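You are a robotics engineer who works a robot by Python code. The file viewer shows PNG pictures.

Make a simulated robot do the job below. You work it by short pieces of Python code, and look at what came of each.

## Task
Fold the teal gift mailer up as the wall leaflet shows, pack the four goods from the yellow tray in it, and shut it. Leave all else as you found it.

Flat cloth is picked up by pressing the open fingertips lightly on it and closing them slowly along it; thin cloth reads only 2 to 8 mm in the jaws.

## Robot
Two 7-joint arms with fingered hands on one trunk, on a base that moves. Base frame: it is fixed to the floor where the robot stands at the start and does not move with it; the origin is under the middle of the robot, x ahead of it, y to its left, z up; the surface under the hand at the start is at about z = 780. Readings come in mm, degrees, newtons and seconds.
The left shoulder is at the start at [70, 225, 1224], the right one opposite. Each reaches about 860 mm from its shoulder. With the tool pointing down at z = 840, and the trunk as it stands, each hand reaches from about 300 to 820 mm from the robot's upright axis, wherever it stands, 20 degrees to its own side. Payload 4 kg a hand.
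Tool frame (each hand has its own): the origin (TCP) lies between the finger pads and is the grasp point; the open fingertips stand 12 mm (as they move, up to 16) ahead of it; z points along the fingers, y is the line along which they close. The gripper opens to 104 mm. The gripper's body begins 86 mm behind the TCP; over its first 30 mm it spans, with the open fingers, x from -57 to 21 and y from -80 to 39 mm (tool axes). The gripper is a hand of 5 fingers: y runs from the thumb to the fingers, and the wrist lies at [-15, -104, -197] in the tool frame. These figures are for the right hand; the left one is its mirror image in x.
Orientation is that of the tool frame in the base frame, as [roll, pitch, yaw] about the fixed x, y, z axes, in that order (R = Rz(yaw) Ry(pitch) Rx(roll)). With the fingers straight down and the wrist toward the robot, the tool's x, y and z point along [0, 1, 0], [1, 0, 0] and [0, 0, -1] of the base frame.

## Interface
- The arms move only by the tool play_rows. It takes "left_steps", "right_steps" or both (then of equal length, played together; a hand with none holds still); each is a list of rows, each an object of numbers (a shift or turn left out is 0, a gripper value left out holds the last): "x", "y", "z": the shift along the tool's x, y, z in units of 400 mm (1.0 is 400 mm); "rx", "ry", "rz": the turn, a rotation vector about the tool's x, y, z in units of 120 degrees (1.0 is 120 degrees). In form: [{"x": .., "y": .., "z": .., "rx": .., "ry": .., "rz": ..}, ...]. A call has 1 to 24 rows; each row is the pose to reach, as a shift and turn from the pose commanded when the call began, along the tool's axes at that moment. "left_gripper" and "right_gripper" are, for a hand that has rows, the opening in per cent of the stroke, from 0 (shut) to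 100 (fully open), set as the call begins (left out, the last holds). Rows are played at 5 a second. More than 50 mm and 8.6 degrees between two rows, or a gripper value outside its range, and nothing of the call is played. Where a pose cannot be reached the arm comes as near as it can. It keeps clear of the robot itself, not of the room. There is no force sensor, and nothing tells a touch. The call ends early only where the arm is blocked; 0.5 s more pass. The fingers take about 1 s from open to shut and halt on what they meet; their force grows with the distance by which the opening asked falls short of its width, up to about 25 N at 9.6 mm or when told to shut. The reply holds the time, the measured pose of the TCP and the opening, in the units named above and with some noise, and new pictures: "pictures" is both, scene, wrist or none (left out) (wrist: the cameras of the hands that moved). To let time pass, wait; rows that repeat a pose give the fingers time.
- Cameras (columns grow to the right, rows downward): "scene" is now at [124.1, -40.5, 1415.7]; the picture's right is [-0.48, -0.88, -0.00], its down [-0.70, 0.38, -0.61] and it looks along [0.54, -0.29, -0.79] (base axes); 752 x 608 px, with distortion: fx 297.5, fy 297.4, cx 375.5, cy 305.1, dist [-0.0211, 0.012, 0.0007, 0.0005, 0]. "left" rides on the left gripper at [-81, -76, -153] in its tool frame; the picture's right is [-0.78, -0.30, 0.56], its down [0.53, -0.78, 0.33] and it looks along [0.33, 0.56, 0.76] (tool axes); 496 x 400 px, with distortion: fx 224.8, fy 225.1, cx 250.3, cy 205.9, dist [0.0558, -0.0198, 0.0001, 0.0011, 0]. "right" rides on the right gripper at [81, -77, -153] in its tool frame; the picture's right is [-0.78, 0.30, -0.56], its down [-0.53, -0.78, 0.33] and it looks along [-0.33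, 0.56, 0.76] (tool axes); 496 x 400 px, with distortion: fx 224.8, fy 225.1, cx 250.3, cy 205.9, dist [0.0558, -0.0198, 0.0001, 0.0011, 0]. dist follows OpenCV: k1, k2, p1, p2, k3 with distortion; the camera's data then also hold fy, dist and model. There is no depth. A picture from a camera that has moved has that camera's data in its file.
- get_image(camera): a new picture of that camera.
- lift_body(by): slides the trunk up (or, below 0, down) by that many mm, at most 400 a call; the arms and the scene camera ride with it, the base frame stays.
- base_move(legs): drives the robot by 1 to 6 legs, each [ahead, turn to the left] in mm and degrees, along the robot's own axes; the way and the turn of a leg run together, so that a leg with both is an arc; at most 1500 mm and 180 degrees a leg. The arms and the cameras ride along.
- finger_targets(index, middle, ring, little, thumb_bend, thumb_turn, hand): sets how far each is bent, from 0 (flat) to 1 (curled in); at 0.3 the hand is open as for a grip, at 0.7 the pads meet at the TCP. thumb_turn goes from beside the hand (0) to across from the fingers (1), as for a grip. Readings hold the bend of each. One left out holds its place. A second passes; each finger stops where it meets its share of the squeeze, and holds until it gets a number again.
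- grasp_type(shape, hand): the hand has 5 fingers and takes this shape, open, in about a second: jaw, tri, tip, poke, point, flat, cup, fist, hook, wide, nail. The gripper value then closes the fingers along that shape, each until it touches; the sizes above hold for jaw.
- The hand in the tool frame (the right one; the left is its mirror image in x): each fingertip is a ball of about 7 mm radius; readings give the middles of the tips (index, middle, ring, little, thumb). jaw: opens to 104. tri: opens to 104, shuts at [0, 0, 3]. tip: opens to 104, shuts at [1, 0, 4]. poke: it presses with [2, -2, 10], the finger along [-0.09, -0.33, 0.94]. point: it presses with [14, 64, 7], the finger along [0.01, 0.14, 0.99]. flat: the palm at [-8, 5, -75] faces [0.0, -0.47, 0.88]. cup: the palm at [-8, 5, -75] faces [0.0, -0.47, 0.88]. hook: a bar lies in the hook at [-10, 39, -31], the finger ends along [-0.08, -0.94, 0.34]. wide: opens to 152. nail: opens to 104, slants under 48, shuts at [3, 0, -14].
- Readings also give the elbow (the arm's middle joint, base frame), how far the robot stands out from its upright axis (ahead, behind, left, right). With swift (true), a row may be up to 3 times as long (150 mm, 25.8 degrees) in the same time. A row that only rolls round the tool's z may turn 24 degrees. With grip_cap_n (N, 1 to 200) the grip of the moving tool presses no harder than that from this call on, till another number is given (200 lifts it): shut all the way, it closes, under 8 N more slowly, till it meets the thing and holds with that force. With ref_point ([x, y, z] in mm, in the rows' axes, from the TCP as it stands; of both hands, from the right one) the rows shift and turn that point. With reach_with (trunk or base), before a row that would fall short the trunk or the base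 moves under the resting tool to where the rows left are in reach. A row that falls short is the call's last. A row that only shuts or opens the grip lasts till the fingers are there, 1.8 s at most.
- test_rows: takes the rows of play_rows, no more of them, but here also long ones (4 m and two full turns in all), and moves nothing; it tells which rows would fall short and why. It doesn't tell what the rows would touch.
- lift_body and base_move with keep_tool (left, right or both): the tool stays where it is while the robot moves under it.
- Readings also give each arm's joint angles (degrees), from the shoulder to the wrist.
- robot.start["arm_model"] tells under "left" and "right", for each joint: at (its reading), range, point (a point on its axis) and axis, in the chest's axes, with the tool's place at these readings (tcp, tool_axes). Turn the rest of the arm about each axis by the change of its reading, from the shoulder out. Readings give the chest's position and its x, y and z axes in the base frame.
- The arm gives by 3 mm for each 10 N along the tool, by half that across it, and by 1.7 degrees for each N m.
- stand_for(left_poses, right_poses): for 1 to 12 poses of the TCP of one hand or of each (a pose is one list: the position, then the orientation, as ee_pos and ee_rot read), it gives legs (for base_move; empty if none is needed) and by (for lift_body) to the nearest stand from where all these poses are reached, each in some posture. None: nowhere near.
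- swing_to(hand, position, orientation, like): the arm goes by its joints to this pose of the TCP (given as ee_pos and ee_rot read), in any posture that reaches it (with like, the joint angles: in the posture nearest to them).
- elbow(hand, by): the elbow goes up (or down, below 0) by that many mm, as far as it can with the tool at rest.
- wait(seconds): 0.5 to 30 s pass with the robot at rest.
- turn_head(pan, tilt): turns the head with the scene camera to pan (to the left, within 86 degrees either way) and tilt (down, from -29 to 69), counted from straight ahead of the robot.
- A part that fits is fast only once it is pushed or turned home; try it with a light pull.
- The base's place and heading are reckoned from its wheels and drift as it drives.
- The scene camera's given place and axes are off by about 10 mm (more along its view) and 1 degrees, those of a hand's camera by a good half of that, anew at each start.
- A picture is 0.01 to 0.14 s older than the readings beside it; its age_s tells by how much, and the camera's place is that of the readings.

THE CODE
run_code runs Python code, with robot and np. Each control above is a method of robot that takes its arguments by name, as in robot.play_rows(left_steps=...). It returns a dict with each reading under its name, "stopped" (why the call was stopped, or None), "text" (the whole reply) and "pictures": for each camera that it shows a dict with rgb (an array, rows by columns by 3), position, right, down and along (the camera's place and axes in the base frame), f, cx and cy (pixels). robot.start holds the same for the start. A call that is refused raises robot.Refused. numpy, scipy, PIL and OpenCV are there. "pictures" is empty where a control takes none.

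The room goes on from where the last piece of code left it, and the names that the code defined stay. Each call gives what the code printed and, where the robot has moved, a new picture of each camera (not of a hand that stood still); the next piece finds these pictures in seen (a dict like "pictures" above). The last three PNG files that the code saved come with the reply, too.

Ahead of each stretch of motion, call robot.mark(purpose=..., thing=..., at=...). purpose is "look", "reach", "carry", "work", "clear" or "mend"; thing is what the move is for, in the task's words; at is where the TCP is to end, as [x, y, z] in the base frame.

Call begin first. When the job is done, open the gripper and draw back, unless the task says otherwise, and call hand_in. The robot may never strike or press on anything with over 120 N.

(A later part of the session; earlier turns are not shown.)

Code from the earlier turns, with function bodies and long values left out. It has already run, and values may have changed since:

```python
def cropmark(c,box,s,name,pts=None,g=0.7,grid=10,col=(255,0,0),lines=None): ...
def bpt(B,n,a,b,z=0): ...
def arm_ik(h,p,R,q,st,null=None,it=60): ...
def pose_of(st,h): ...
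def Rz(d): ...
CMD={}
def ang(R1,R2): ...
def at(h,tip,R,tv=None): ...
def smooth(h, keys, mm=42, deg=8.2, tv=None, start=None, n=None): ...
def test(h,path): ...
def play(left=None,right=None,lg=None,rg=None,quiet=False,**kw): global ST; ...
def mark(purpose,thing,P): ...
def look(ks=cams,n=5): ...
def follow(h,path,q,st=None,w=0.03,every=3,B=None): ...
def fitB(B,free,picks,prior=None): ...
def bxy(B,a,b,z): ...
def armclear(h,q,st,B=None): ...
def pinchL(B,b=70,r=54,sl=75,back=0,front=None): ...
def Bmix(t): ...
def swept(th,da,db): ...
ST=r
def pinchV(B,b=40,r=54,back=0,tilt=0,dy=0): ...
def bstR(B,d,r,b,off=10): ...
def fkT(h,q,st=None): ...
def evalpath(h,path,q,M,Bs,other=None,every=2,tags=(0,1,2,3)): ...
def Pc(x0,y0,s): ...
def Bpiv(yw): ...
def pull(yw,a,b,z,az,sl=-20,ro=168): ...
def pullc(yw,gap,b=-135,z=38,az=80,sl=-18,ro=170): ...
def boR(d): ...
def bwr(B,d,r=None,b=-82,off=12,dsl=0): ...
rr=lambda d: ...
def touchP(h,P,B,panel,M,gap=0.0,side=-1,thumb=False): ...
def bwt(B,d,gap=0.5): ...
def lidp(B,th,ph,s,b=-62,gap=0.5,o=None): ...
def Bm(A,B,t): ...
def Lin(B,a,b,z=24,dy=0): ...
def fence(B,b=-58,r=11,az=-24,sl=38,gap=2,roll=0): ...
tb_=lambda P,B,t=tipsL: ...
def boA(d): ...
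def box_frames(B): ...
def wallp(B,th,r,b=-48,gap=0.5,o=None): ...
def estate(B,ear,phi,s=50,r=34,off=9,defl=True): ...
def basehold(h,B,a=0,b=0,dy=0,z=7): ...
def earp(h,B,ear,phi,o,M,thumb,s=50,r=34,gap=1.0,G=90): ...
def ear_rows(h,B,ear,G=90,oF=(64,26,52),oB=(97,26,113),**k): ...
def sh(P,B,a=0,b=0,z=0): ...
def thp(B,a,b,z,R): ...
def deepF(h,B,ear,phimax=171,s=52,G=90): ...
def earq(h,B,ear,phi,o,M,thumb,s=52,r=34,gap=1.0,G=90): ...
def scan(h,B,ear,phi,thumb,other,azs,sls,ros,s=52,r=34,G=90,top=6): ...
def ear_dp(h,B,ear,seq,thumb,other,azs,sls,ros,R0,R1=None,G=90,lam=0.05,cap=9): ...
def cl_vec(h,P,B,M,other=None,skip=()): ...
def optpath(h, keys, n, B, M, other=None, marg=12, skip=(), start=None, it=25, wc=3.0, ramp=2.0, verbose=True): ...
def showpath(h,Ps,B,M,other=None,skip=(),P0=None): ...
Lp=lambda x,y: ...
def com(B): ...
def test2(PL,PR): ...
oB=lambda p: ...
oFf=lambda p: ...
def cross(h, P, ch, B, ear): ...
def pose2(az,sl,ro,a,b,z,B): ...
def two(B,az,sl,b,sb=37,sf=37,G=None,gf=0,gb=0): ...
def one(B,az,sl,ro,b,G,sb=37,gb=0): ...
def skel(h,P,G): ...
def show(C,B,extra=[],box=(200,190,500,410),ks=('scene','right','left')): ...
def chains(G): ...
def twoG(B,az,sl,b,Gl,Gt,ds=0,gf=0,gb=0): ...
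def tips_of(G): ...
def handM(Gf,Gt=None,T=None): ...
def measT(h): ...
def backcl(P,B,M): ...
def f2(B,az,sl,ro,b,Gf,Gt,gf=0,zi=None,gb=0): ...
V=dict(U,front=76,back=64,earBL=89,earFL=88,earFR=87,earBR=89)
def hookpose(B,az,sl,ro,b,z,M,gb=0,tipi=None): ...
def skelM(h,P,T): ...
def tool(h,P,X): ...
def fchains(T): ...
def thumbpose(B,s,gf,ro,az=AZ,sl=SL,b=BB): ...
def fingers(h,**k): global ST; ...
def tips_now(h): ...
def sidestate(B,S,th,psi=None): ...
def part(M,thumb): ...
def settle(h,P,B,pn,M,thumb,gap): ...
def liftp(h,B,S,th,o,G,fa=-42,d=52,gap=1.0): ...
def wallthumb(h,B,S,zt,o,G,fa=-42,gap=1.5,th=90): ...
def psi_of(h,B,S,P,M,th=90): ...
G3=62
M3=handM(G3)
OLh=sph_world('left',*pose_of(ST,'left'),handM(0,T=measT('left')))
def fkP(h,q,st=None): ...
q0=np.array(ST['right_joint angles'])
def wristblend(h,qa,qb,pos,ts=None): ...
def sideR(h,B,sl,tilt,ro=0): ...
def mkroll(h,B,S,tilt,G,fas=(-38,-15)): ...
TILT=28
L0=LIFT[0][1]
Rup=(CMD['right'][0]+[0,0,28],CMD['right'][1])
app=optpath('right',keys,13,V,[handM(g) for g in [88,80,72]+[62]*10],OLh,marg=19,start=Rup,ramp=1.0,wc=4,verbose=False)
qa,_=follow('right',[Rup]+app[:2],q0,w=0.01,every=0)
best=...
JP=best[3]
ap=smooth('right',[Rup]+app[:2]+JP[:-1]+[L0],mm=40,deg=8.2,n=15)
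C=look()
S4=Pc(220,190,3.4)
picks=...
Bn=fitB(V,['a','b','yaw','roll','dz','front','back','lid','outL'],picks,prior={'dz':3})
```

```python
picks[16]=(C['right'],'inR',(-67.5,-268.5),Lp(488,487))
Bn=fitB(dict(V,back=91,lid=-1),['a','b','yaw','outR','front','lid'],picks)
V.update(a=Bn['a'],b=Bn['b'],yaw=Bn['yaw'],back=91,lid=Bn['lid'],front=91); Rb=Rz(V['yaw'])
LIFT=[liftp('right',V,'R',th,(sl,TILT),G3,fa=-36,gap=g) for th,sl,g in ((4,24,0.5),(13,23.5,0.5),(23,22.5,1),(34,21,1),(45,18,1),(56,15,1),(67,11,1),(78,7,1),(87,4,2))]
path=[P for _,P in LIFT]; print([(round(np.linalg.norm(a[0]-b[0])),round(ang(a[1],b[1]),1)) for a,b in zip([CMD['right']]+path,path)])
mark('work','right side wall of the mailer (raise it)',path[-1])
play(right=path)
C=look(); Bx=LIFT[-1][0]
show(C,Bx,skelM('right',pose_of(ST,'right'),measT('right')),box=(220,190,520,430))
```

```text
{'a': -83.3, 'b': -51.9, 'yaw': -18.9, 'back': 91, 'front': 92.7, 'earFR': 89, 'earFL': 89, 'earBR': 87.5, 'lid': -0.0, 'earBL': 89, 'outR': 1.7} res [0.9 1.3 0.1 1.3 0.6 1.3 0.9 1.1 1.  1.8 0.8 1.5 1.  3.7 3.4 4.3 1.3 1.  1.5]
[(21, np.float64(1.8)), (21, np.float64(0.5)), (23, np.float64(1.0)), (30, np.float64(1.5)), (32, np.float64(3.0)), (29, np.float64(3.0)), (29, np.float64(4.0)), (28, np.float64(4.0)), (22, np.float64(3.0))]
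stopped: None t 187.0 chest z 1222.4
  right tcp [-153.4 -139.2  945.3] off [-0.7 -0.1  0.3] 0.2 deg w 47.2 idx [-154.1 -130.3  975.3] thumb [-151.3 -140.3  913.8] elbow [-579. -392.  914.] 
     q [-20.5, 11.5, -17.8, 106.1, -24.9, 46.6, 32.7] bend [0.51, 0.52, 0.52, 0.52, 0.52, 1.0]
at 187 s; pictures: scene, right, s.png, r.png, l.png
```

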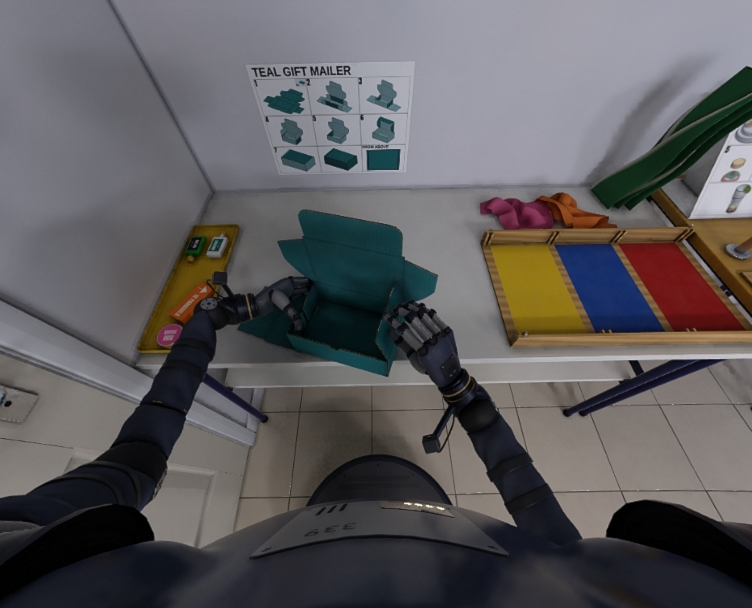

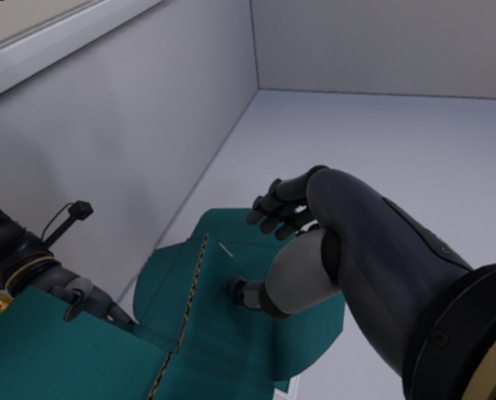

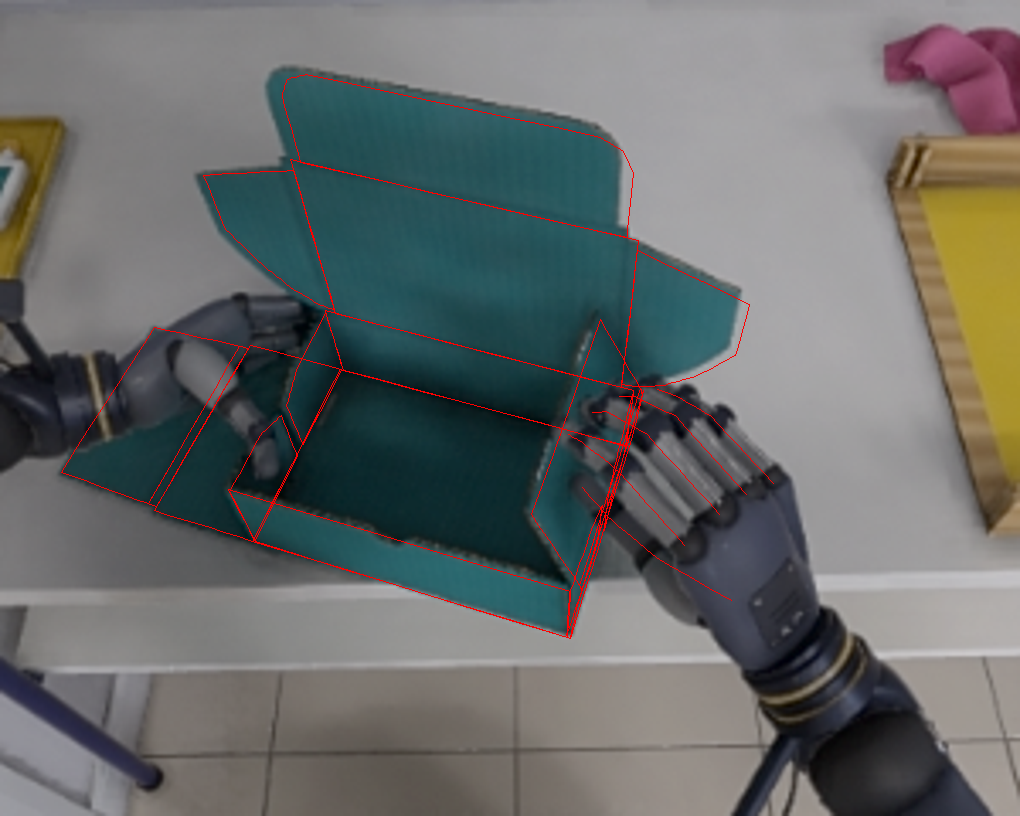

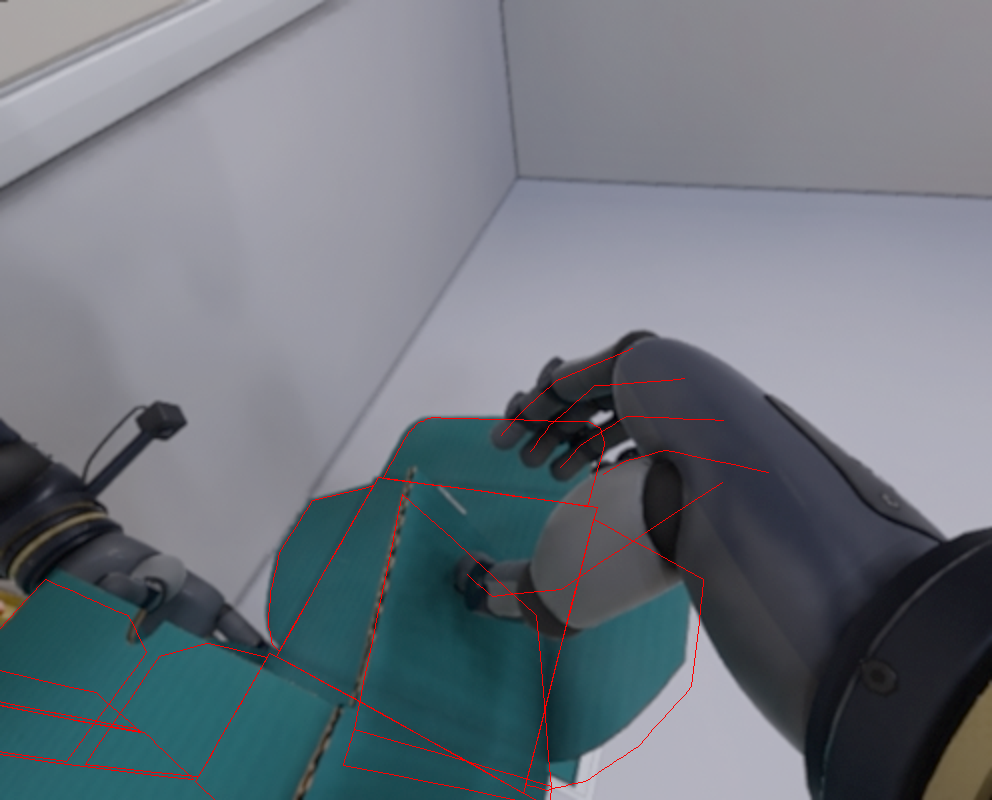

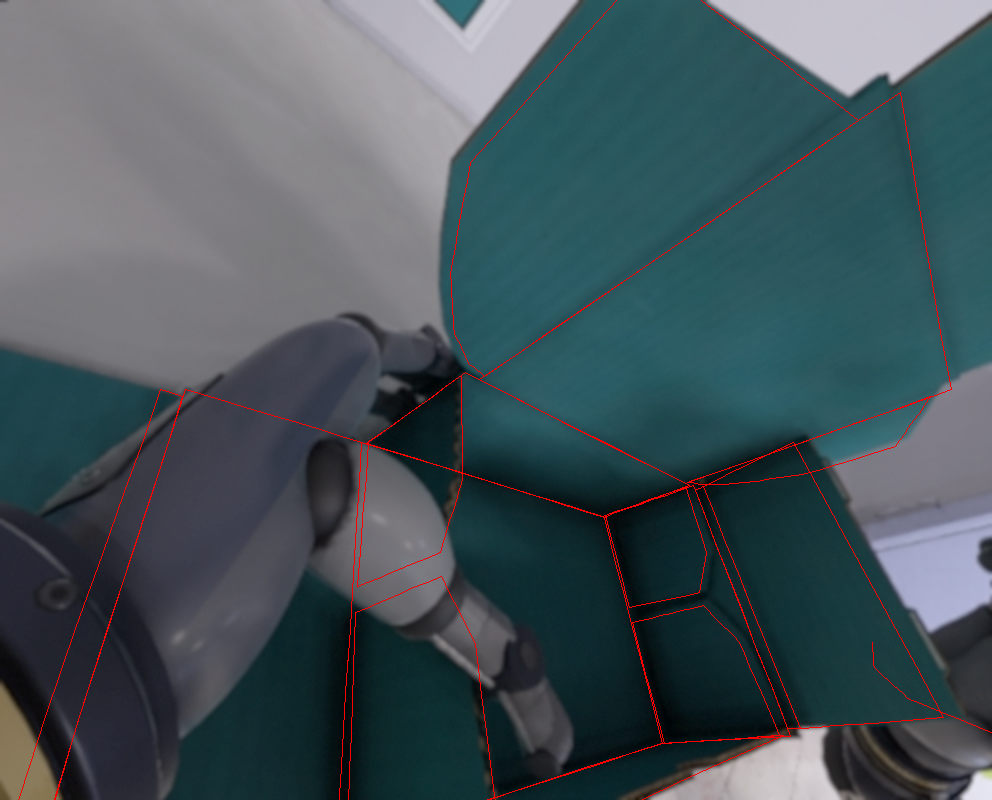

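```python
picks=[(C['scene'],'base',(-74.5,-113),S4(571,636)),(C['scene'],'base',(-74.5,113),S4(256,541)),(C['scene'],'inL',(-67.5,268.5),S4(60,473)),(C['scene'],'inL',(67.5,268.5),S4(152,327)),
 (C['scene'],'front',(-149,111),S4(230,489)),(C['scene'],'front',(-149,-111),S4(568,582)),(C['scene'],'lid',(296.5,102.5),S4(283,156)),(C['scene'],'lid',(296.5,-102.5),S4(628,228)),(C['scene'],'dustR',(265,-168),S4(742,290)),(C['scene'],'dustL',(265,168),S4(196,175)),
 (C['scene'],'inR',(67.5,-268.5),S4(597,312)),(C['scene'],'inR',(-67.5,-268.5),S4(527,511)),(C['right'],'inR',(-67.5,-268.5),Lp(413,468)),(C['right'],'outR',(-74.5,-189),Lp(341,707)),(C['right'],'front',(-149,111),Lp(58,571)),
 (C['left'],'lid',(296.5,102.5),Lp(885,75)),(C['left'],'inR',(67.5,-268.5),Lp(808,434)),(C['left'],'inR',(-67.5,-268.5),Lp(961,715)),(C['left'],'outR',(-74.5,-189),Lp(797,735))]
Bn=fitB(Bx,['a','b','yaw','roll','dz','outR','rimR','inR','lid','outL'],picks,prior={'dz':10,'rimR':10,'inR':10})
show(C,Bn,box=(220,190,520,430),ks=('scene','right'))
print(bpt(Bn,'base',0,-113),bpt(Bn,'base',0,113),bpt(V,'base',0,-113))
```

```text
{'a': -82.5, 'b': -54.9, 'yaw': -19.2, 'back': 91, 'front': 91, 'earFR': 89, 'earFL': 89, 'earBR': 87.5, 'lid': 0.2, 'earBL': 89, 'outR': 91.3, 'rimR': 6.0, 'inR': 12.1, 'roll': -2.4, 'dz': 3.7, 'outL': 3.4} res [1.2 0.6 2.1 2.3 0.7 0.9 0.3 0.4 0.6 1.2 1.4 2.4 3.3 3.7 4.9 2.7 1.  4.2 2.9]
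[-119.63 -161.52  787.53] [-45.37  51.72 778.07] [-119.9  -158.81  779.1 ]
at 187 s; pictures: s.png, r.png
```

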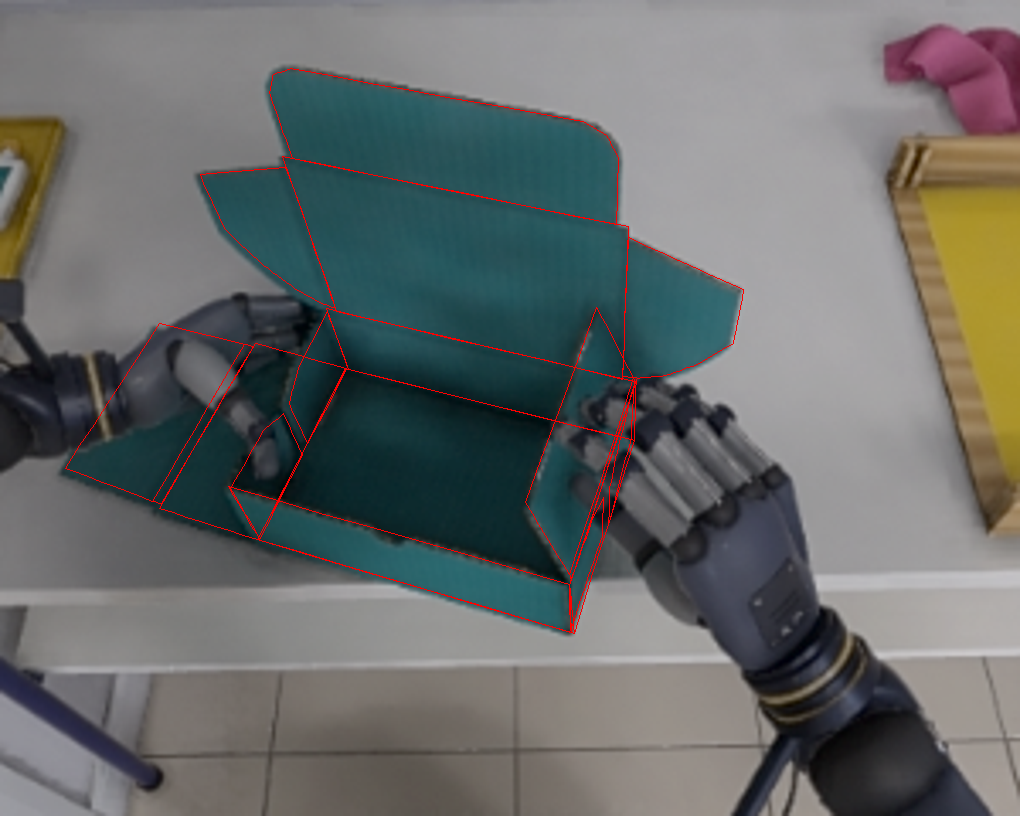

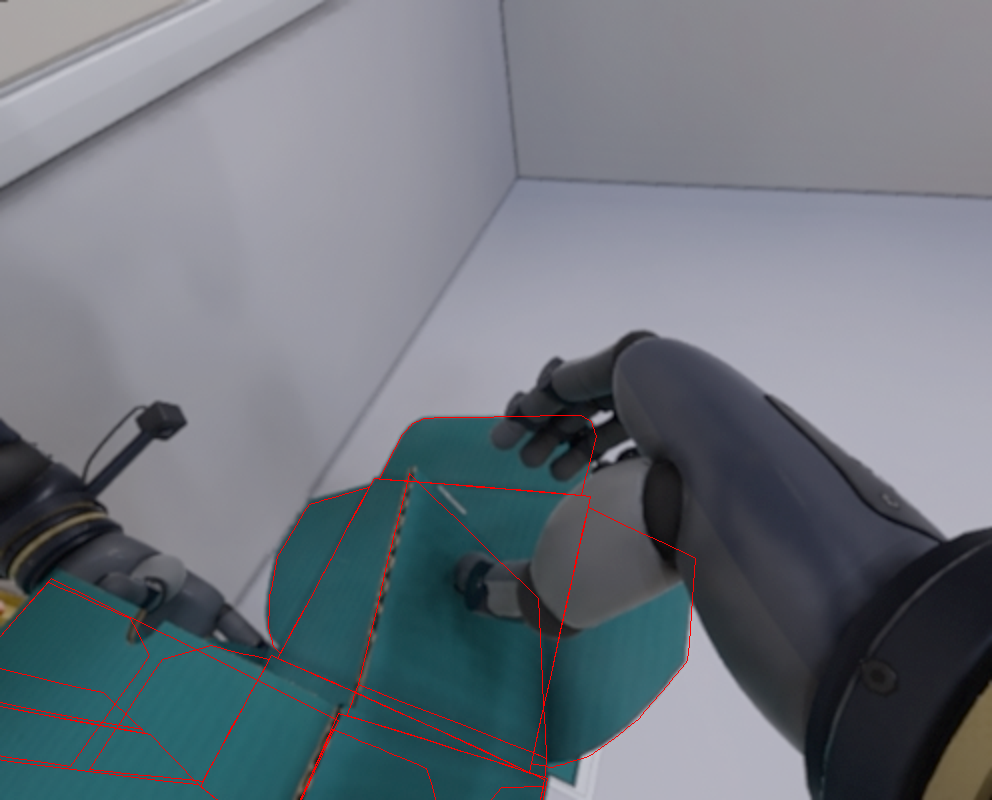

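```python
V.update(a=-82.6,b=-54.0,yaw=-19.1,lid=0); Rb=Rz(V['yaw'])
ROLL=mkroll('right',V,'R',TILT,G3,fas=(-34,-15))
def thumbat(h,B,S,u,z,fa,sl,tilt,G):
    sg=1 if S=='L' else -1
    return at(h,bxy(B,fa,sg*(113-u),z),sideR(h,B,sl,tilt),np.array([0,-G/2,3.]))
print((Rb.T@(CMD['right'][0]+CMD['right'][1]@np.array([0,-31,3.])-bxy(V,0,-113,0))).round(1))
keys=[thumbat('right',V,'R',-2,112,-36,4,TILT,G3),thumbat('right',V,'R',-10,90,-35,5,TILT,G3)]+[r[1] for r in ROLL[:8]]
path=smooth('right',keys,mm=24,deg=7.5,tv=np.array([0,-31,3.])); print(len(path))
for P in path: print((Rb.T@(P[0]+P[1]@np.array([0,-31,3.])-bxy(V,0,-113,0))).round(),psi_of('right',V,'R',P,M3),end='; ')
follow('right',smooth('right',path+[ROLL[8][1]],deg=3),np.array(ST['right_joint angles']),w=0.0,every=6)
print(test('right',path+[ROLL[8][1]]))
```

```text
[-37.   10.1 135.6]
13
[-36.   2. 121.] (0, None, None); [-35.  -7.  99.] (np.float64(7.0), 76, 4); [-34. -12.  77.] (np.float64(12.0), 52, 4); [-28. -12.  65.] (np.float64(25.0), 38, 4); [-23. -12.  63.] (np.float64(38.0), 36, 4); [-19. -11.  63.] (np.float64(50.0), 35, 4); [-15. -12.  63.] (np.float64(61.0), 35, 4); [-15. -12.  63.] (np.float64(72.0), 36, 4); [-15. -12.  63.] (np.float64(83.0), 37, 4); [-15. -12.  62.] (np.float64(94.0), 38, 4); [-15. -12.  61.] (np.float64(106.0), 40, 4); [-15. -12.  57.] (np.float64(118.0), 43, 4); [-15. -12.  53.] (np.float64(128.0), 47, 4);    0 [-21.  12. -16. 101. -24.  52.  32.] err 0.0 elbow [-578. -394.  912.] (25, 'torso')
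   6 [-19.  18. -19. 103. -32.  39.  33.] err 0.0 elbow [-569. -431.  919.] (42, 'torso')
   12 [-12.  32. -31. 114. -41.  13.  44.] err 0.0 elbow [-524. -502.  941.] (73, 'torso')
   18 [ 20.  49. -68. 122. -31. -19.  46.] err 0.0 elbow [-400. -571. 1007.] (110, 'torso')
   24 [ 42.  45. -87. 125.  -5. -41.  30.] err 0.0 elbow [-319. -557. 1040.] (114, 'torso')
   29 [ 50.  38. -93. 122.   8. -55.  22.] err 0.0 elbow [-277. -526. 1047.] (109, 'torso')
every row is in reach
at 187 s; pictures: scene
```

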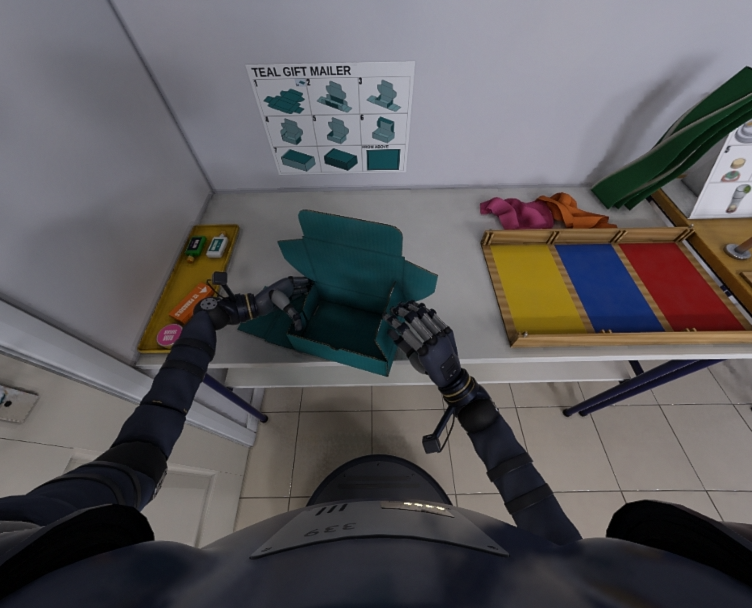

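```python
mark('work','right inner wall of the mailer (roll it over the ears)',path[-1])
play(right=path)
C=look(); Bx=sidestate(V,'R',90,128)
show(C,Bx,skelM('right',pose_of(ST,'right'),measT('right')),box=(220,190,520,430))
```

```text
stopped: None t 190.1 chest z 1223.5
  right tcp [-137.1 -124.9  868.6] off [-7.9 13.7 30. ] 2.7 deg w 51.8 idx [-131.   -96.9  868.1] thumb [-136.3 -148.6  870.5] elbow [-292. -537. 1044.] 
     q [46.1, 40.7, -87.6, 127.1, 3.6, -52.0, 21.5] bend [0.54, 0.51, 0.52, 0.52, 0.43, 1.0]
at 190 s; pictures: scene, right, left, s.png, r.png, l.png
```

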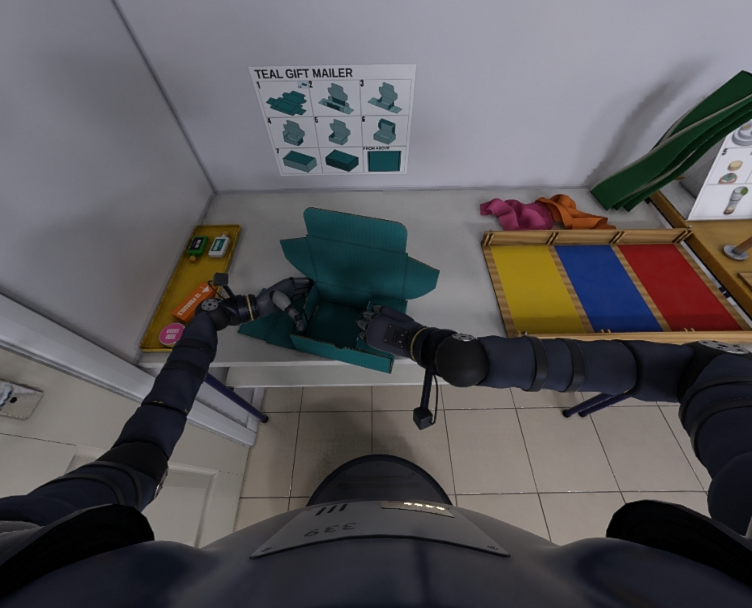

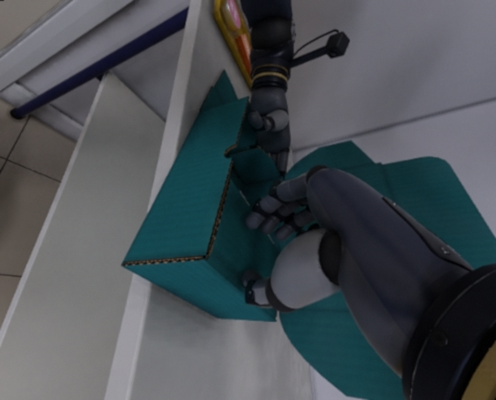

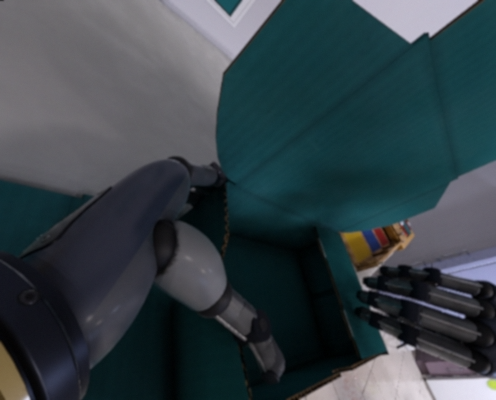

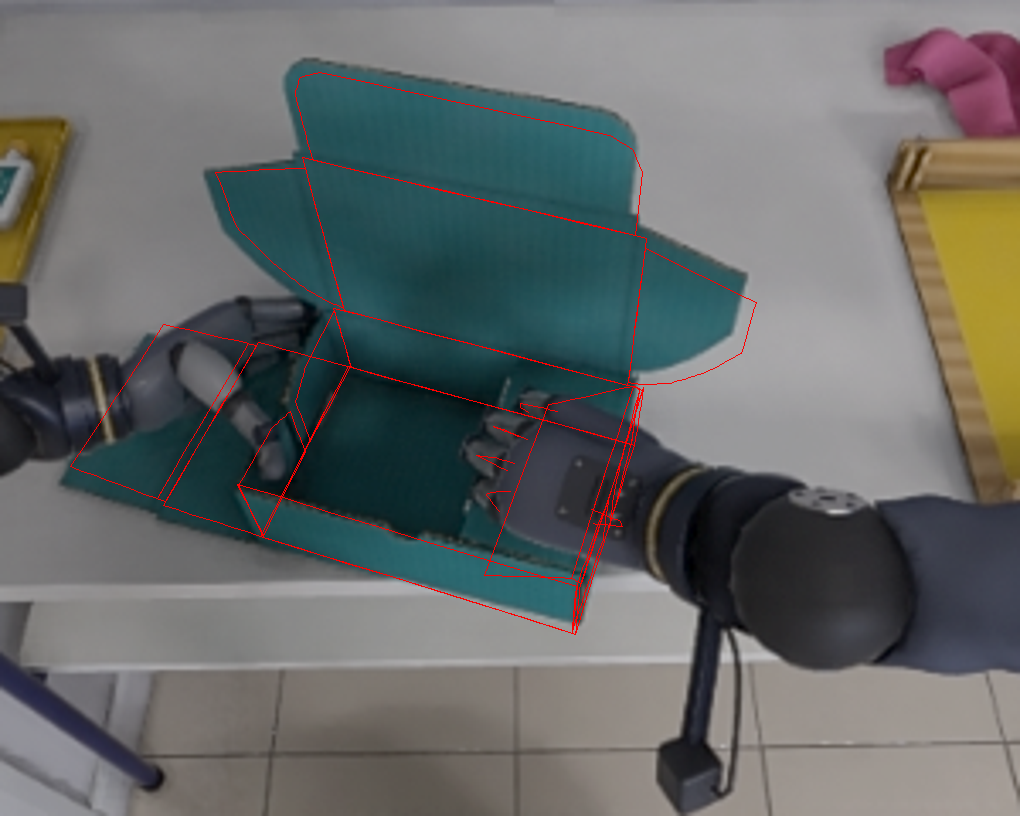

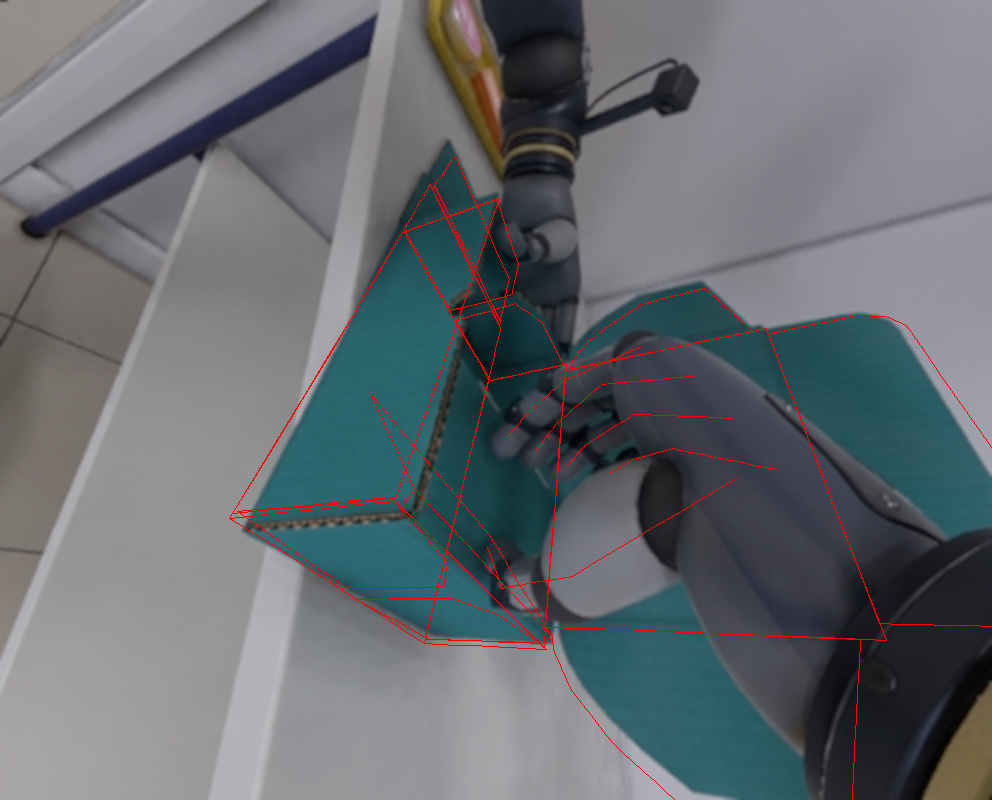

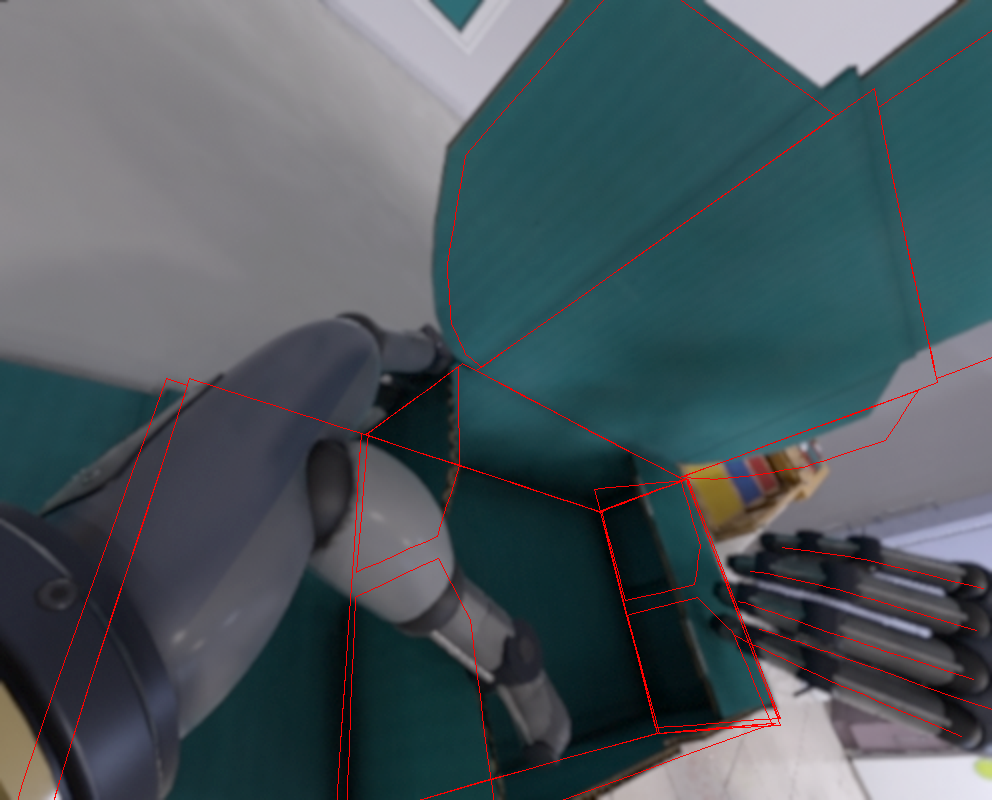

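```python
Pa=pose_of(ST,'right'); Pc_=CMD['right']
d=(Pa[0]-Pc_[0])@Pa[1]; print('give in tool axes',d.round(1),'force est',round(np.hypot(d[2]*3.33,np.hypot(d[0],d[1])*6.67)))
ft=np.array([6,30.5,3.6]); tipw=Pa[0]+Pa[1]@ft
R1=sideR('right',V,83,TILT); P=(tipw-R1@ft+[0,0,0.5],R1)
print((Rb.T@(P[0]+P[1]@np.array([0,-31,3.])-bxy(V,0,-113,0))).round(1),ang(R1,Pc_[1]),np.linalg.norm(P[0]-Pc_[0]))
mark('mend','right side wall of the mailer (take the load off)',P)
play(right=[P])
print(ST['right_fingertips'])
C=look(); Bx=sidestate(V,'R',90,97)
show(C,Bx,skelM('right',pose_of(ST,'right'),measT('right')),box=(220,190,520,430))
```

```text
give in tool axes [ -4.   15.7 -29.8] force est 147
[-27.6  -2.3  85.8] 2.000000000000006 35.83042011059242
stopped: None t 190.8 chest z 1224.3
  right tcp [-138.  -127.   872.3] off [-0.2 -2.3  1.8] 0.9 deg w 67.4 idx [-131.1  -92.7  869.9] thumb [-167.6 -178.7  861. ] elbow [-281. -526. 1043.] 
     q [48.8, 38.4, -87.6, 128.3, 9.3, -58.6, 20.0] bend [0.49, 0.51, 0.52, 0.52, 0.38, 0.99]
[[7.0, 34.2, 3.3], [-11.2, 31.5, 3.2], [-27.1, 31.4, 0.0], [-41.9, 33.2, -12.1], [12.2, -59.4, -1.2]]
at 192 s; pictures: scene, right, left, s.png, r.png, l.png
```

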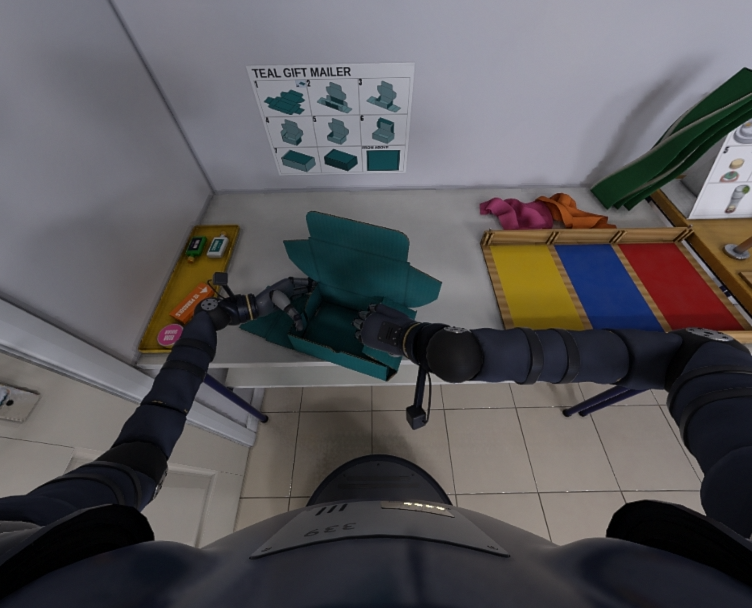

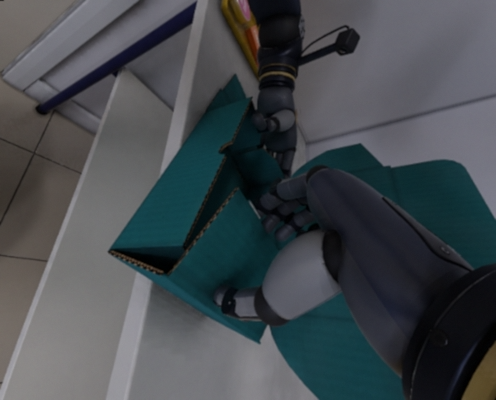

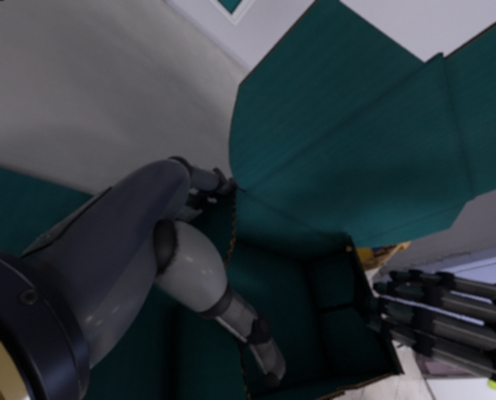

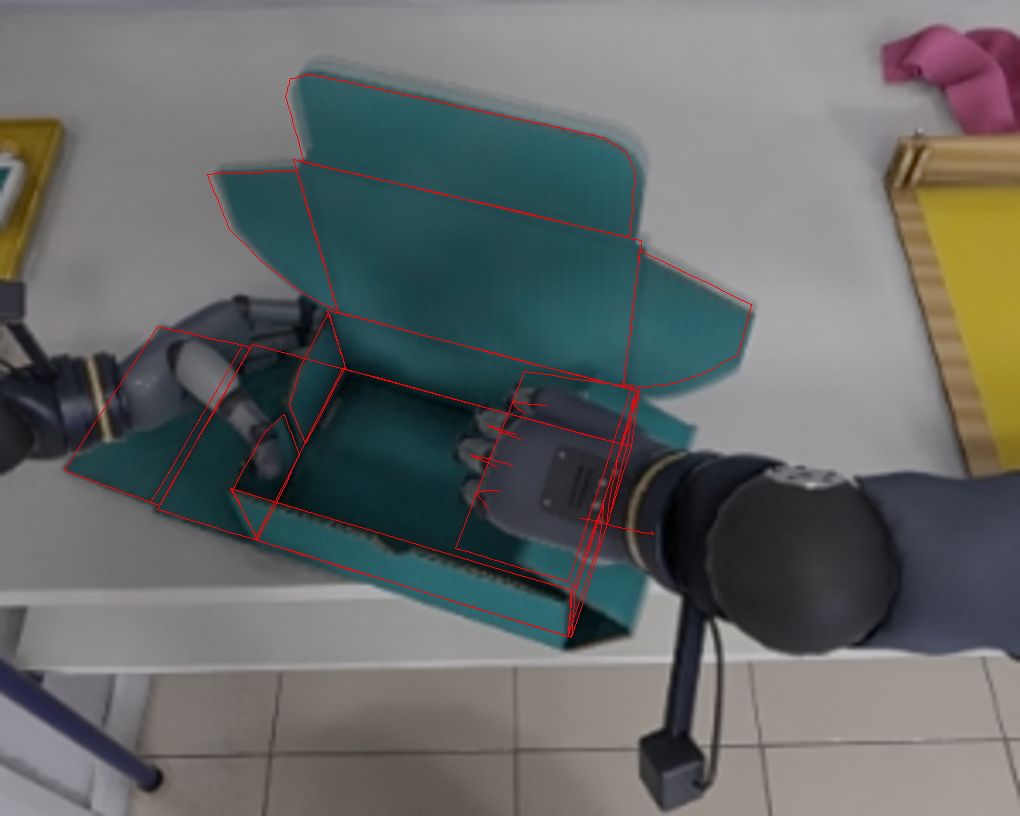

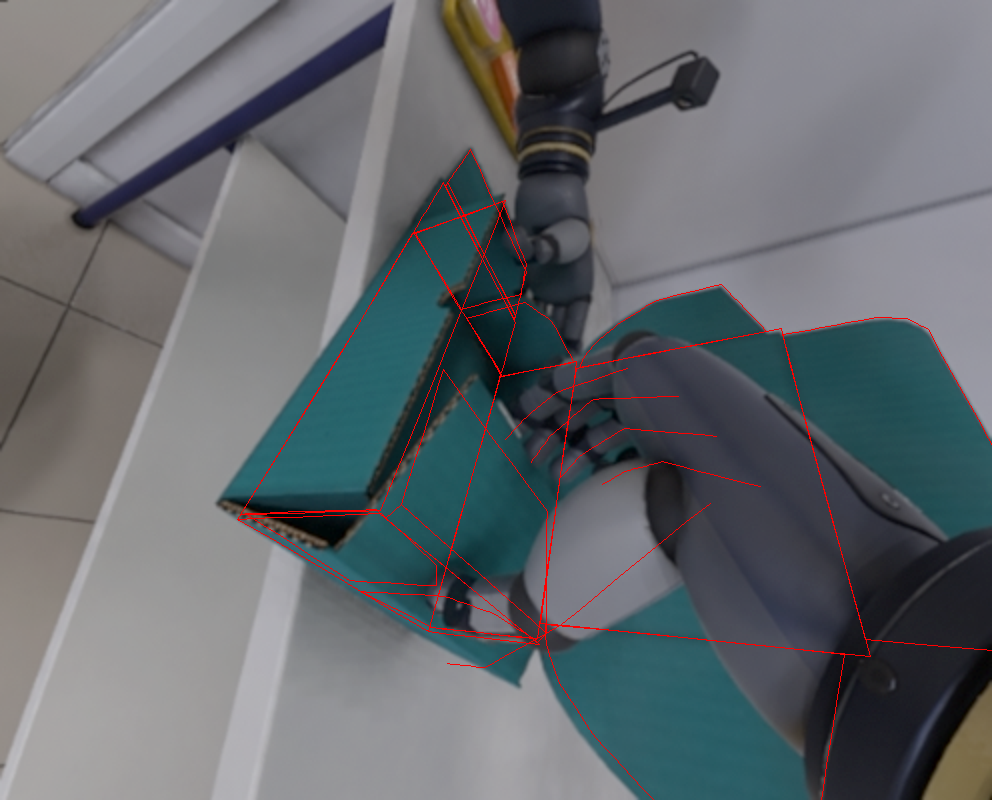

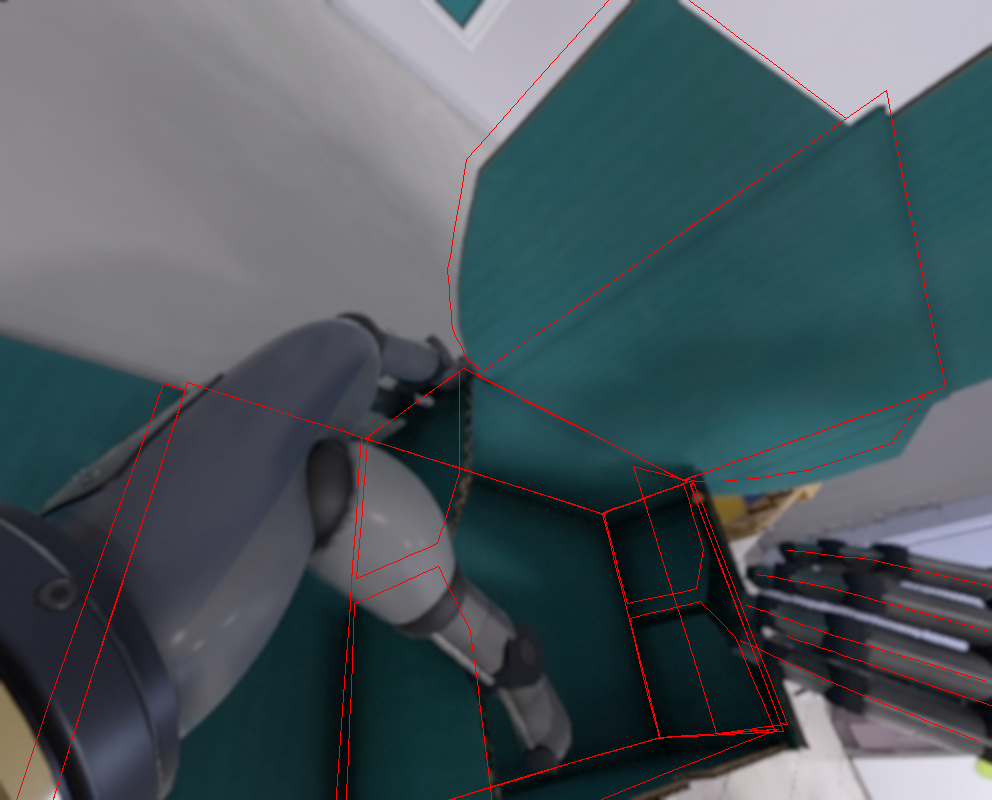

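```python
C=look(); print(tips_now('right').round(1),tips_now('left').round(1))
cropmark(C['right'],(90,150,330,360),4.5,'r.png',grid=0)
cropmark(C['left'],(300,220,470,400),5,'l.png',grid=0)
cropmark(C['scene'],(340,280,450,400),8,'s.png',grid=0)
```

```text
[[  6.   32.4   4.2]
 [-10.9  31.8   3.9]
 [-26.7  30.3  -0.5]
 [-41.9  32.8 -12.5]
 [  6.9 -42.2   1.3]] [[ -4.7  54.5   3.9]
 [ 11.3  56.6   4.2]
 [ 28.3  56.6   0.1]
 [ 46.4  77.7 -37.5]
 [  3.2 -81.6 -13.7]]
at 192 s; pictures: scene, r.png, l.png, s.png
```

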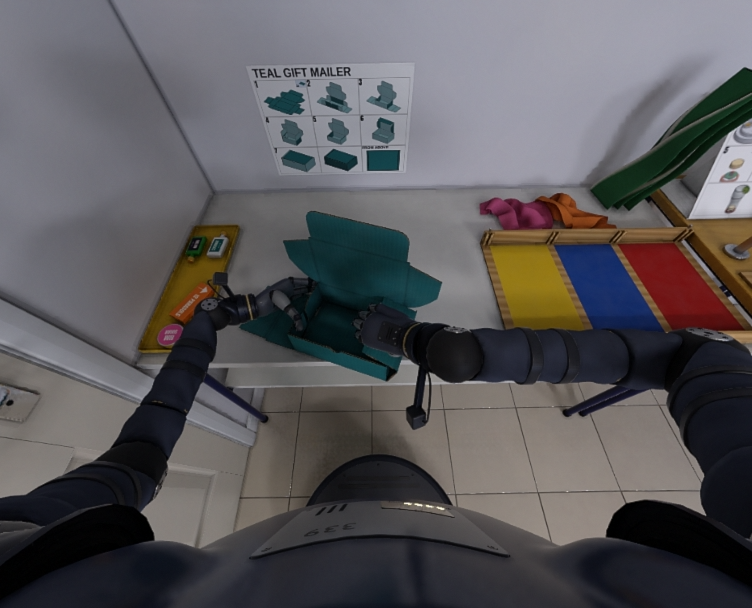

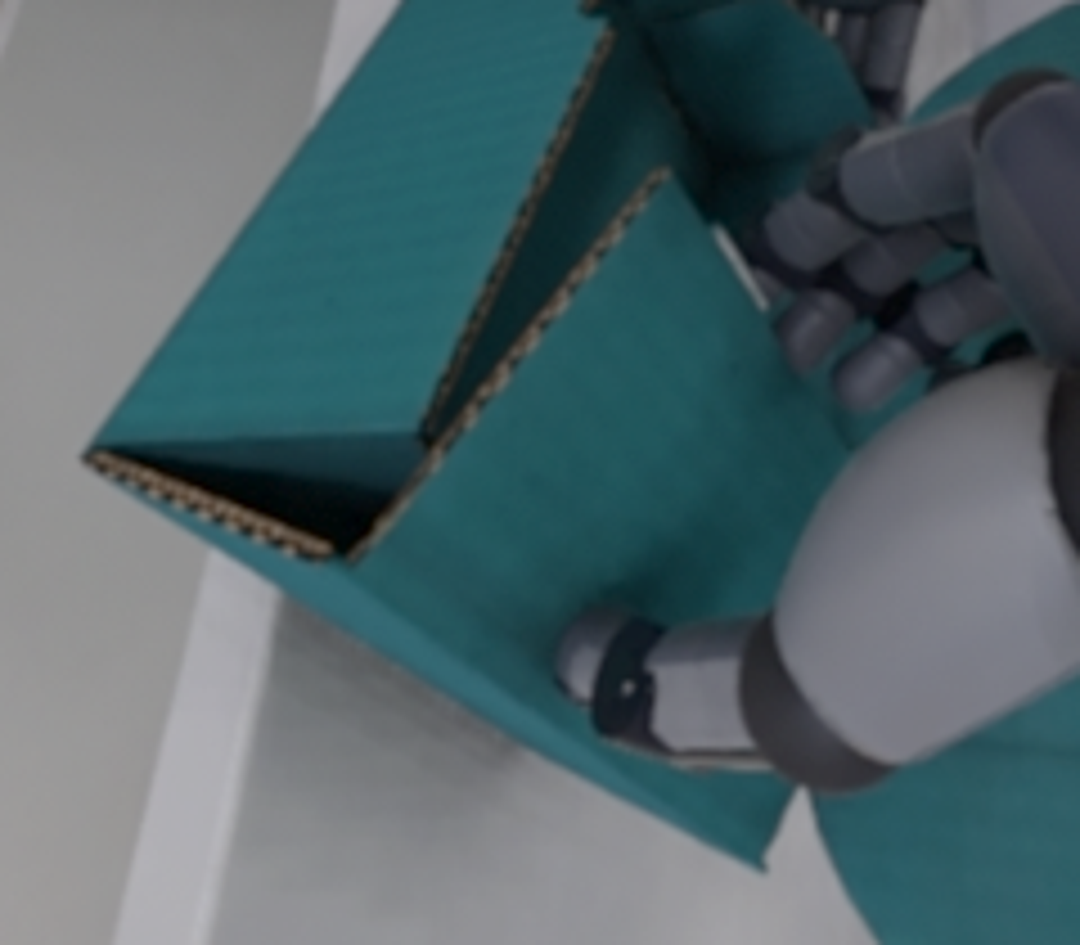

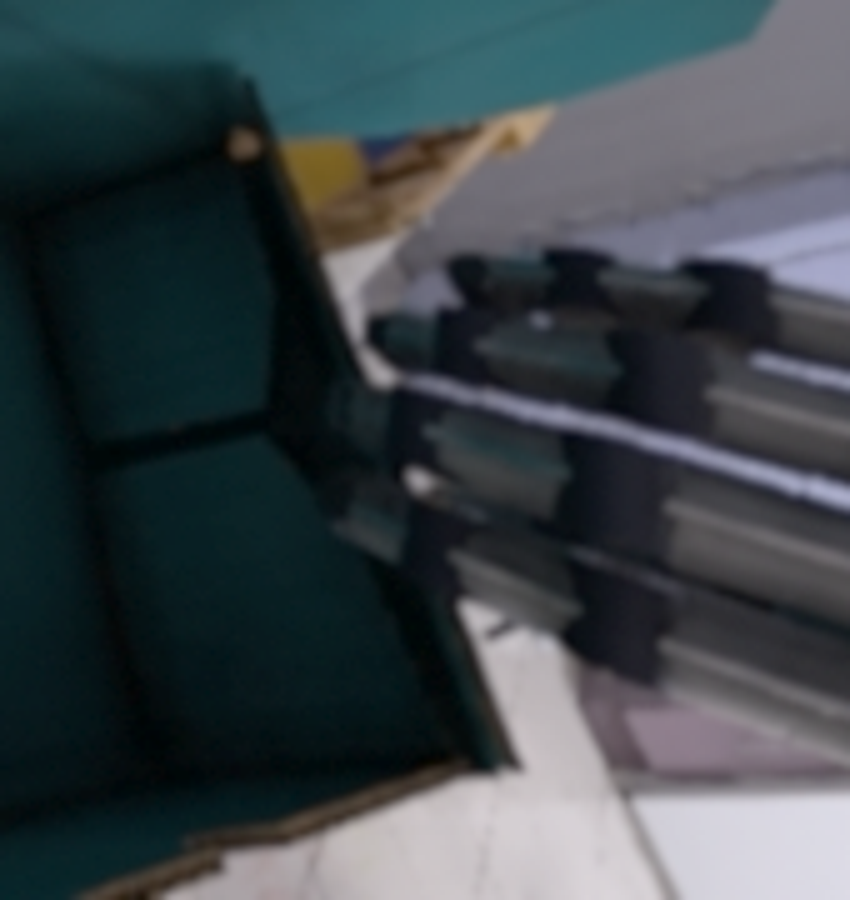

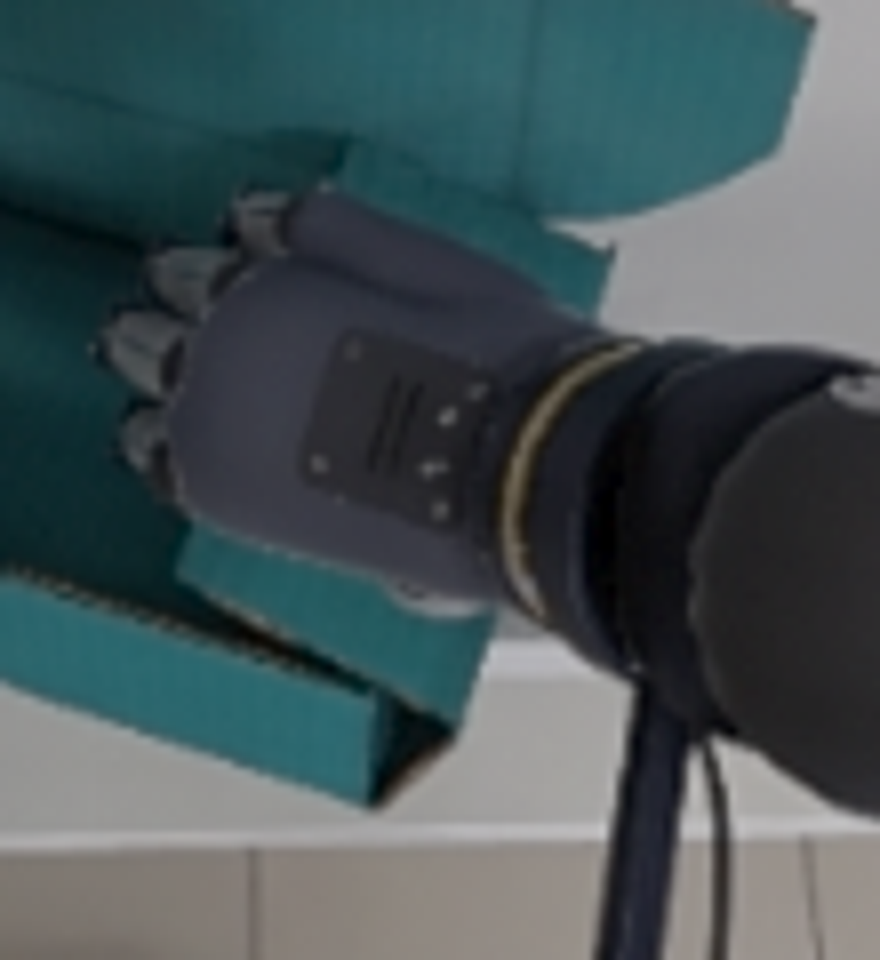

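```python
Zr=Pc(90,150,4.5); Zl=Pc(300,220,5); Zs=Pc(340,280,8)
picks=[(C['right'],'base',(-74.5,-113),Zr(88,455)),(C['right'],'outR',(-74.5,-189),Zr(328,555)),(C['right'],'inR',(-67.5,-268.5),Zr(663,172)),(C['right'],'front',(-149,-111),Zr(425,432)),(C['right'],'outR',(74.5,-189),Zr(765,866)),
 (C['left'],'inR',(67.5,-268.5),Zl(250,82)),(C['left'],'inR',(-67.5,-268.5),Zl(515,767)),(C['left'],'front',(-149,-111),Zl(462,764)),
 (C['scene'],'base',(-74.5,-113),Zs(374,805)),(C['scene'],'outR',(-74.5,-189),Zs(456,740)),(C['scene'],'inR',(-67.5,-268.5),Zs(177,577)),(C['scene'],'inR',(67.5,-268.5),Zs(347,138)),(C['scene'],'outR',(74.5,-189),Zs(614,247)),(C['scene'],'front',(-149,-111),Zs(375,693)),(C['scene'],'dustR',(265,-168),Zs(815,18)),
 (C['scene'],'base',(-74.5,113),S4(256,540)),(C['scene'],'inL',(-67.5,268.5),S4(64,466)),(C['scene'],'front',(-149,111),S4(234,490))]
Bn=fitB(dict(V,outR=62,rimR=46,inR=46),['a','b','yaw','outR','rimR','inR','front','back'],picks,prior={'rimR':25,'inR':25})
show(C,Bn,skelM('right',CMD['right'],tips_now('right')[:,1:]),box=(220,190,520,430))
```

```text
{'a': -89.5, 'b': -52.0, 'yaw': -21.0, 'back': 88.9, 'front': 93.4, 'earFR': 89, 'earFL': 89, 'earBR': 87.5, 'lid': 0, 'earBL': 89, 'outR': 75.1, 'rimR': 58.4, 'inR': 29.1} res [0.4 1.7 1.7 1.  0.4 0.5 1.7 0.9 1.3 0.9 0.6 1.2 0.8 0.4 0.4 1.4 0.5 1.6]
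at 192 s; pictures: scene, s.png, r.png, l.png
```

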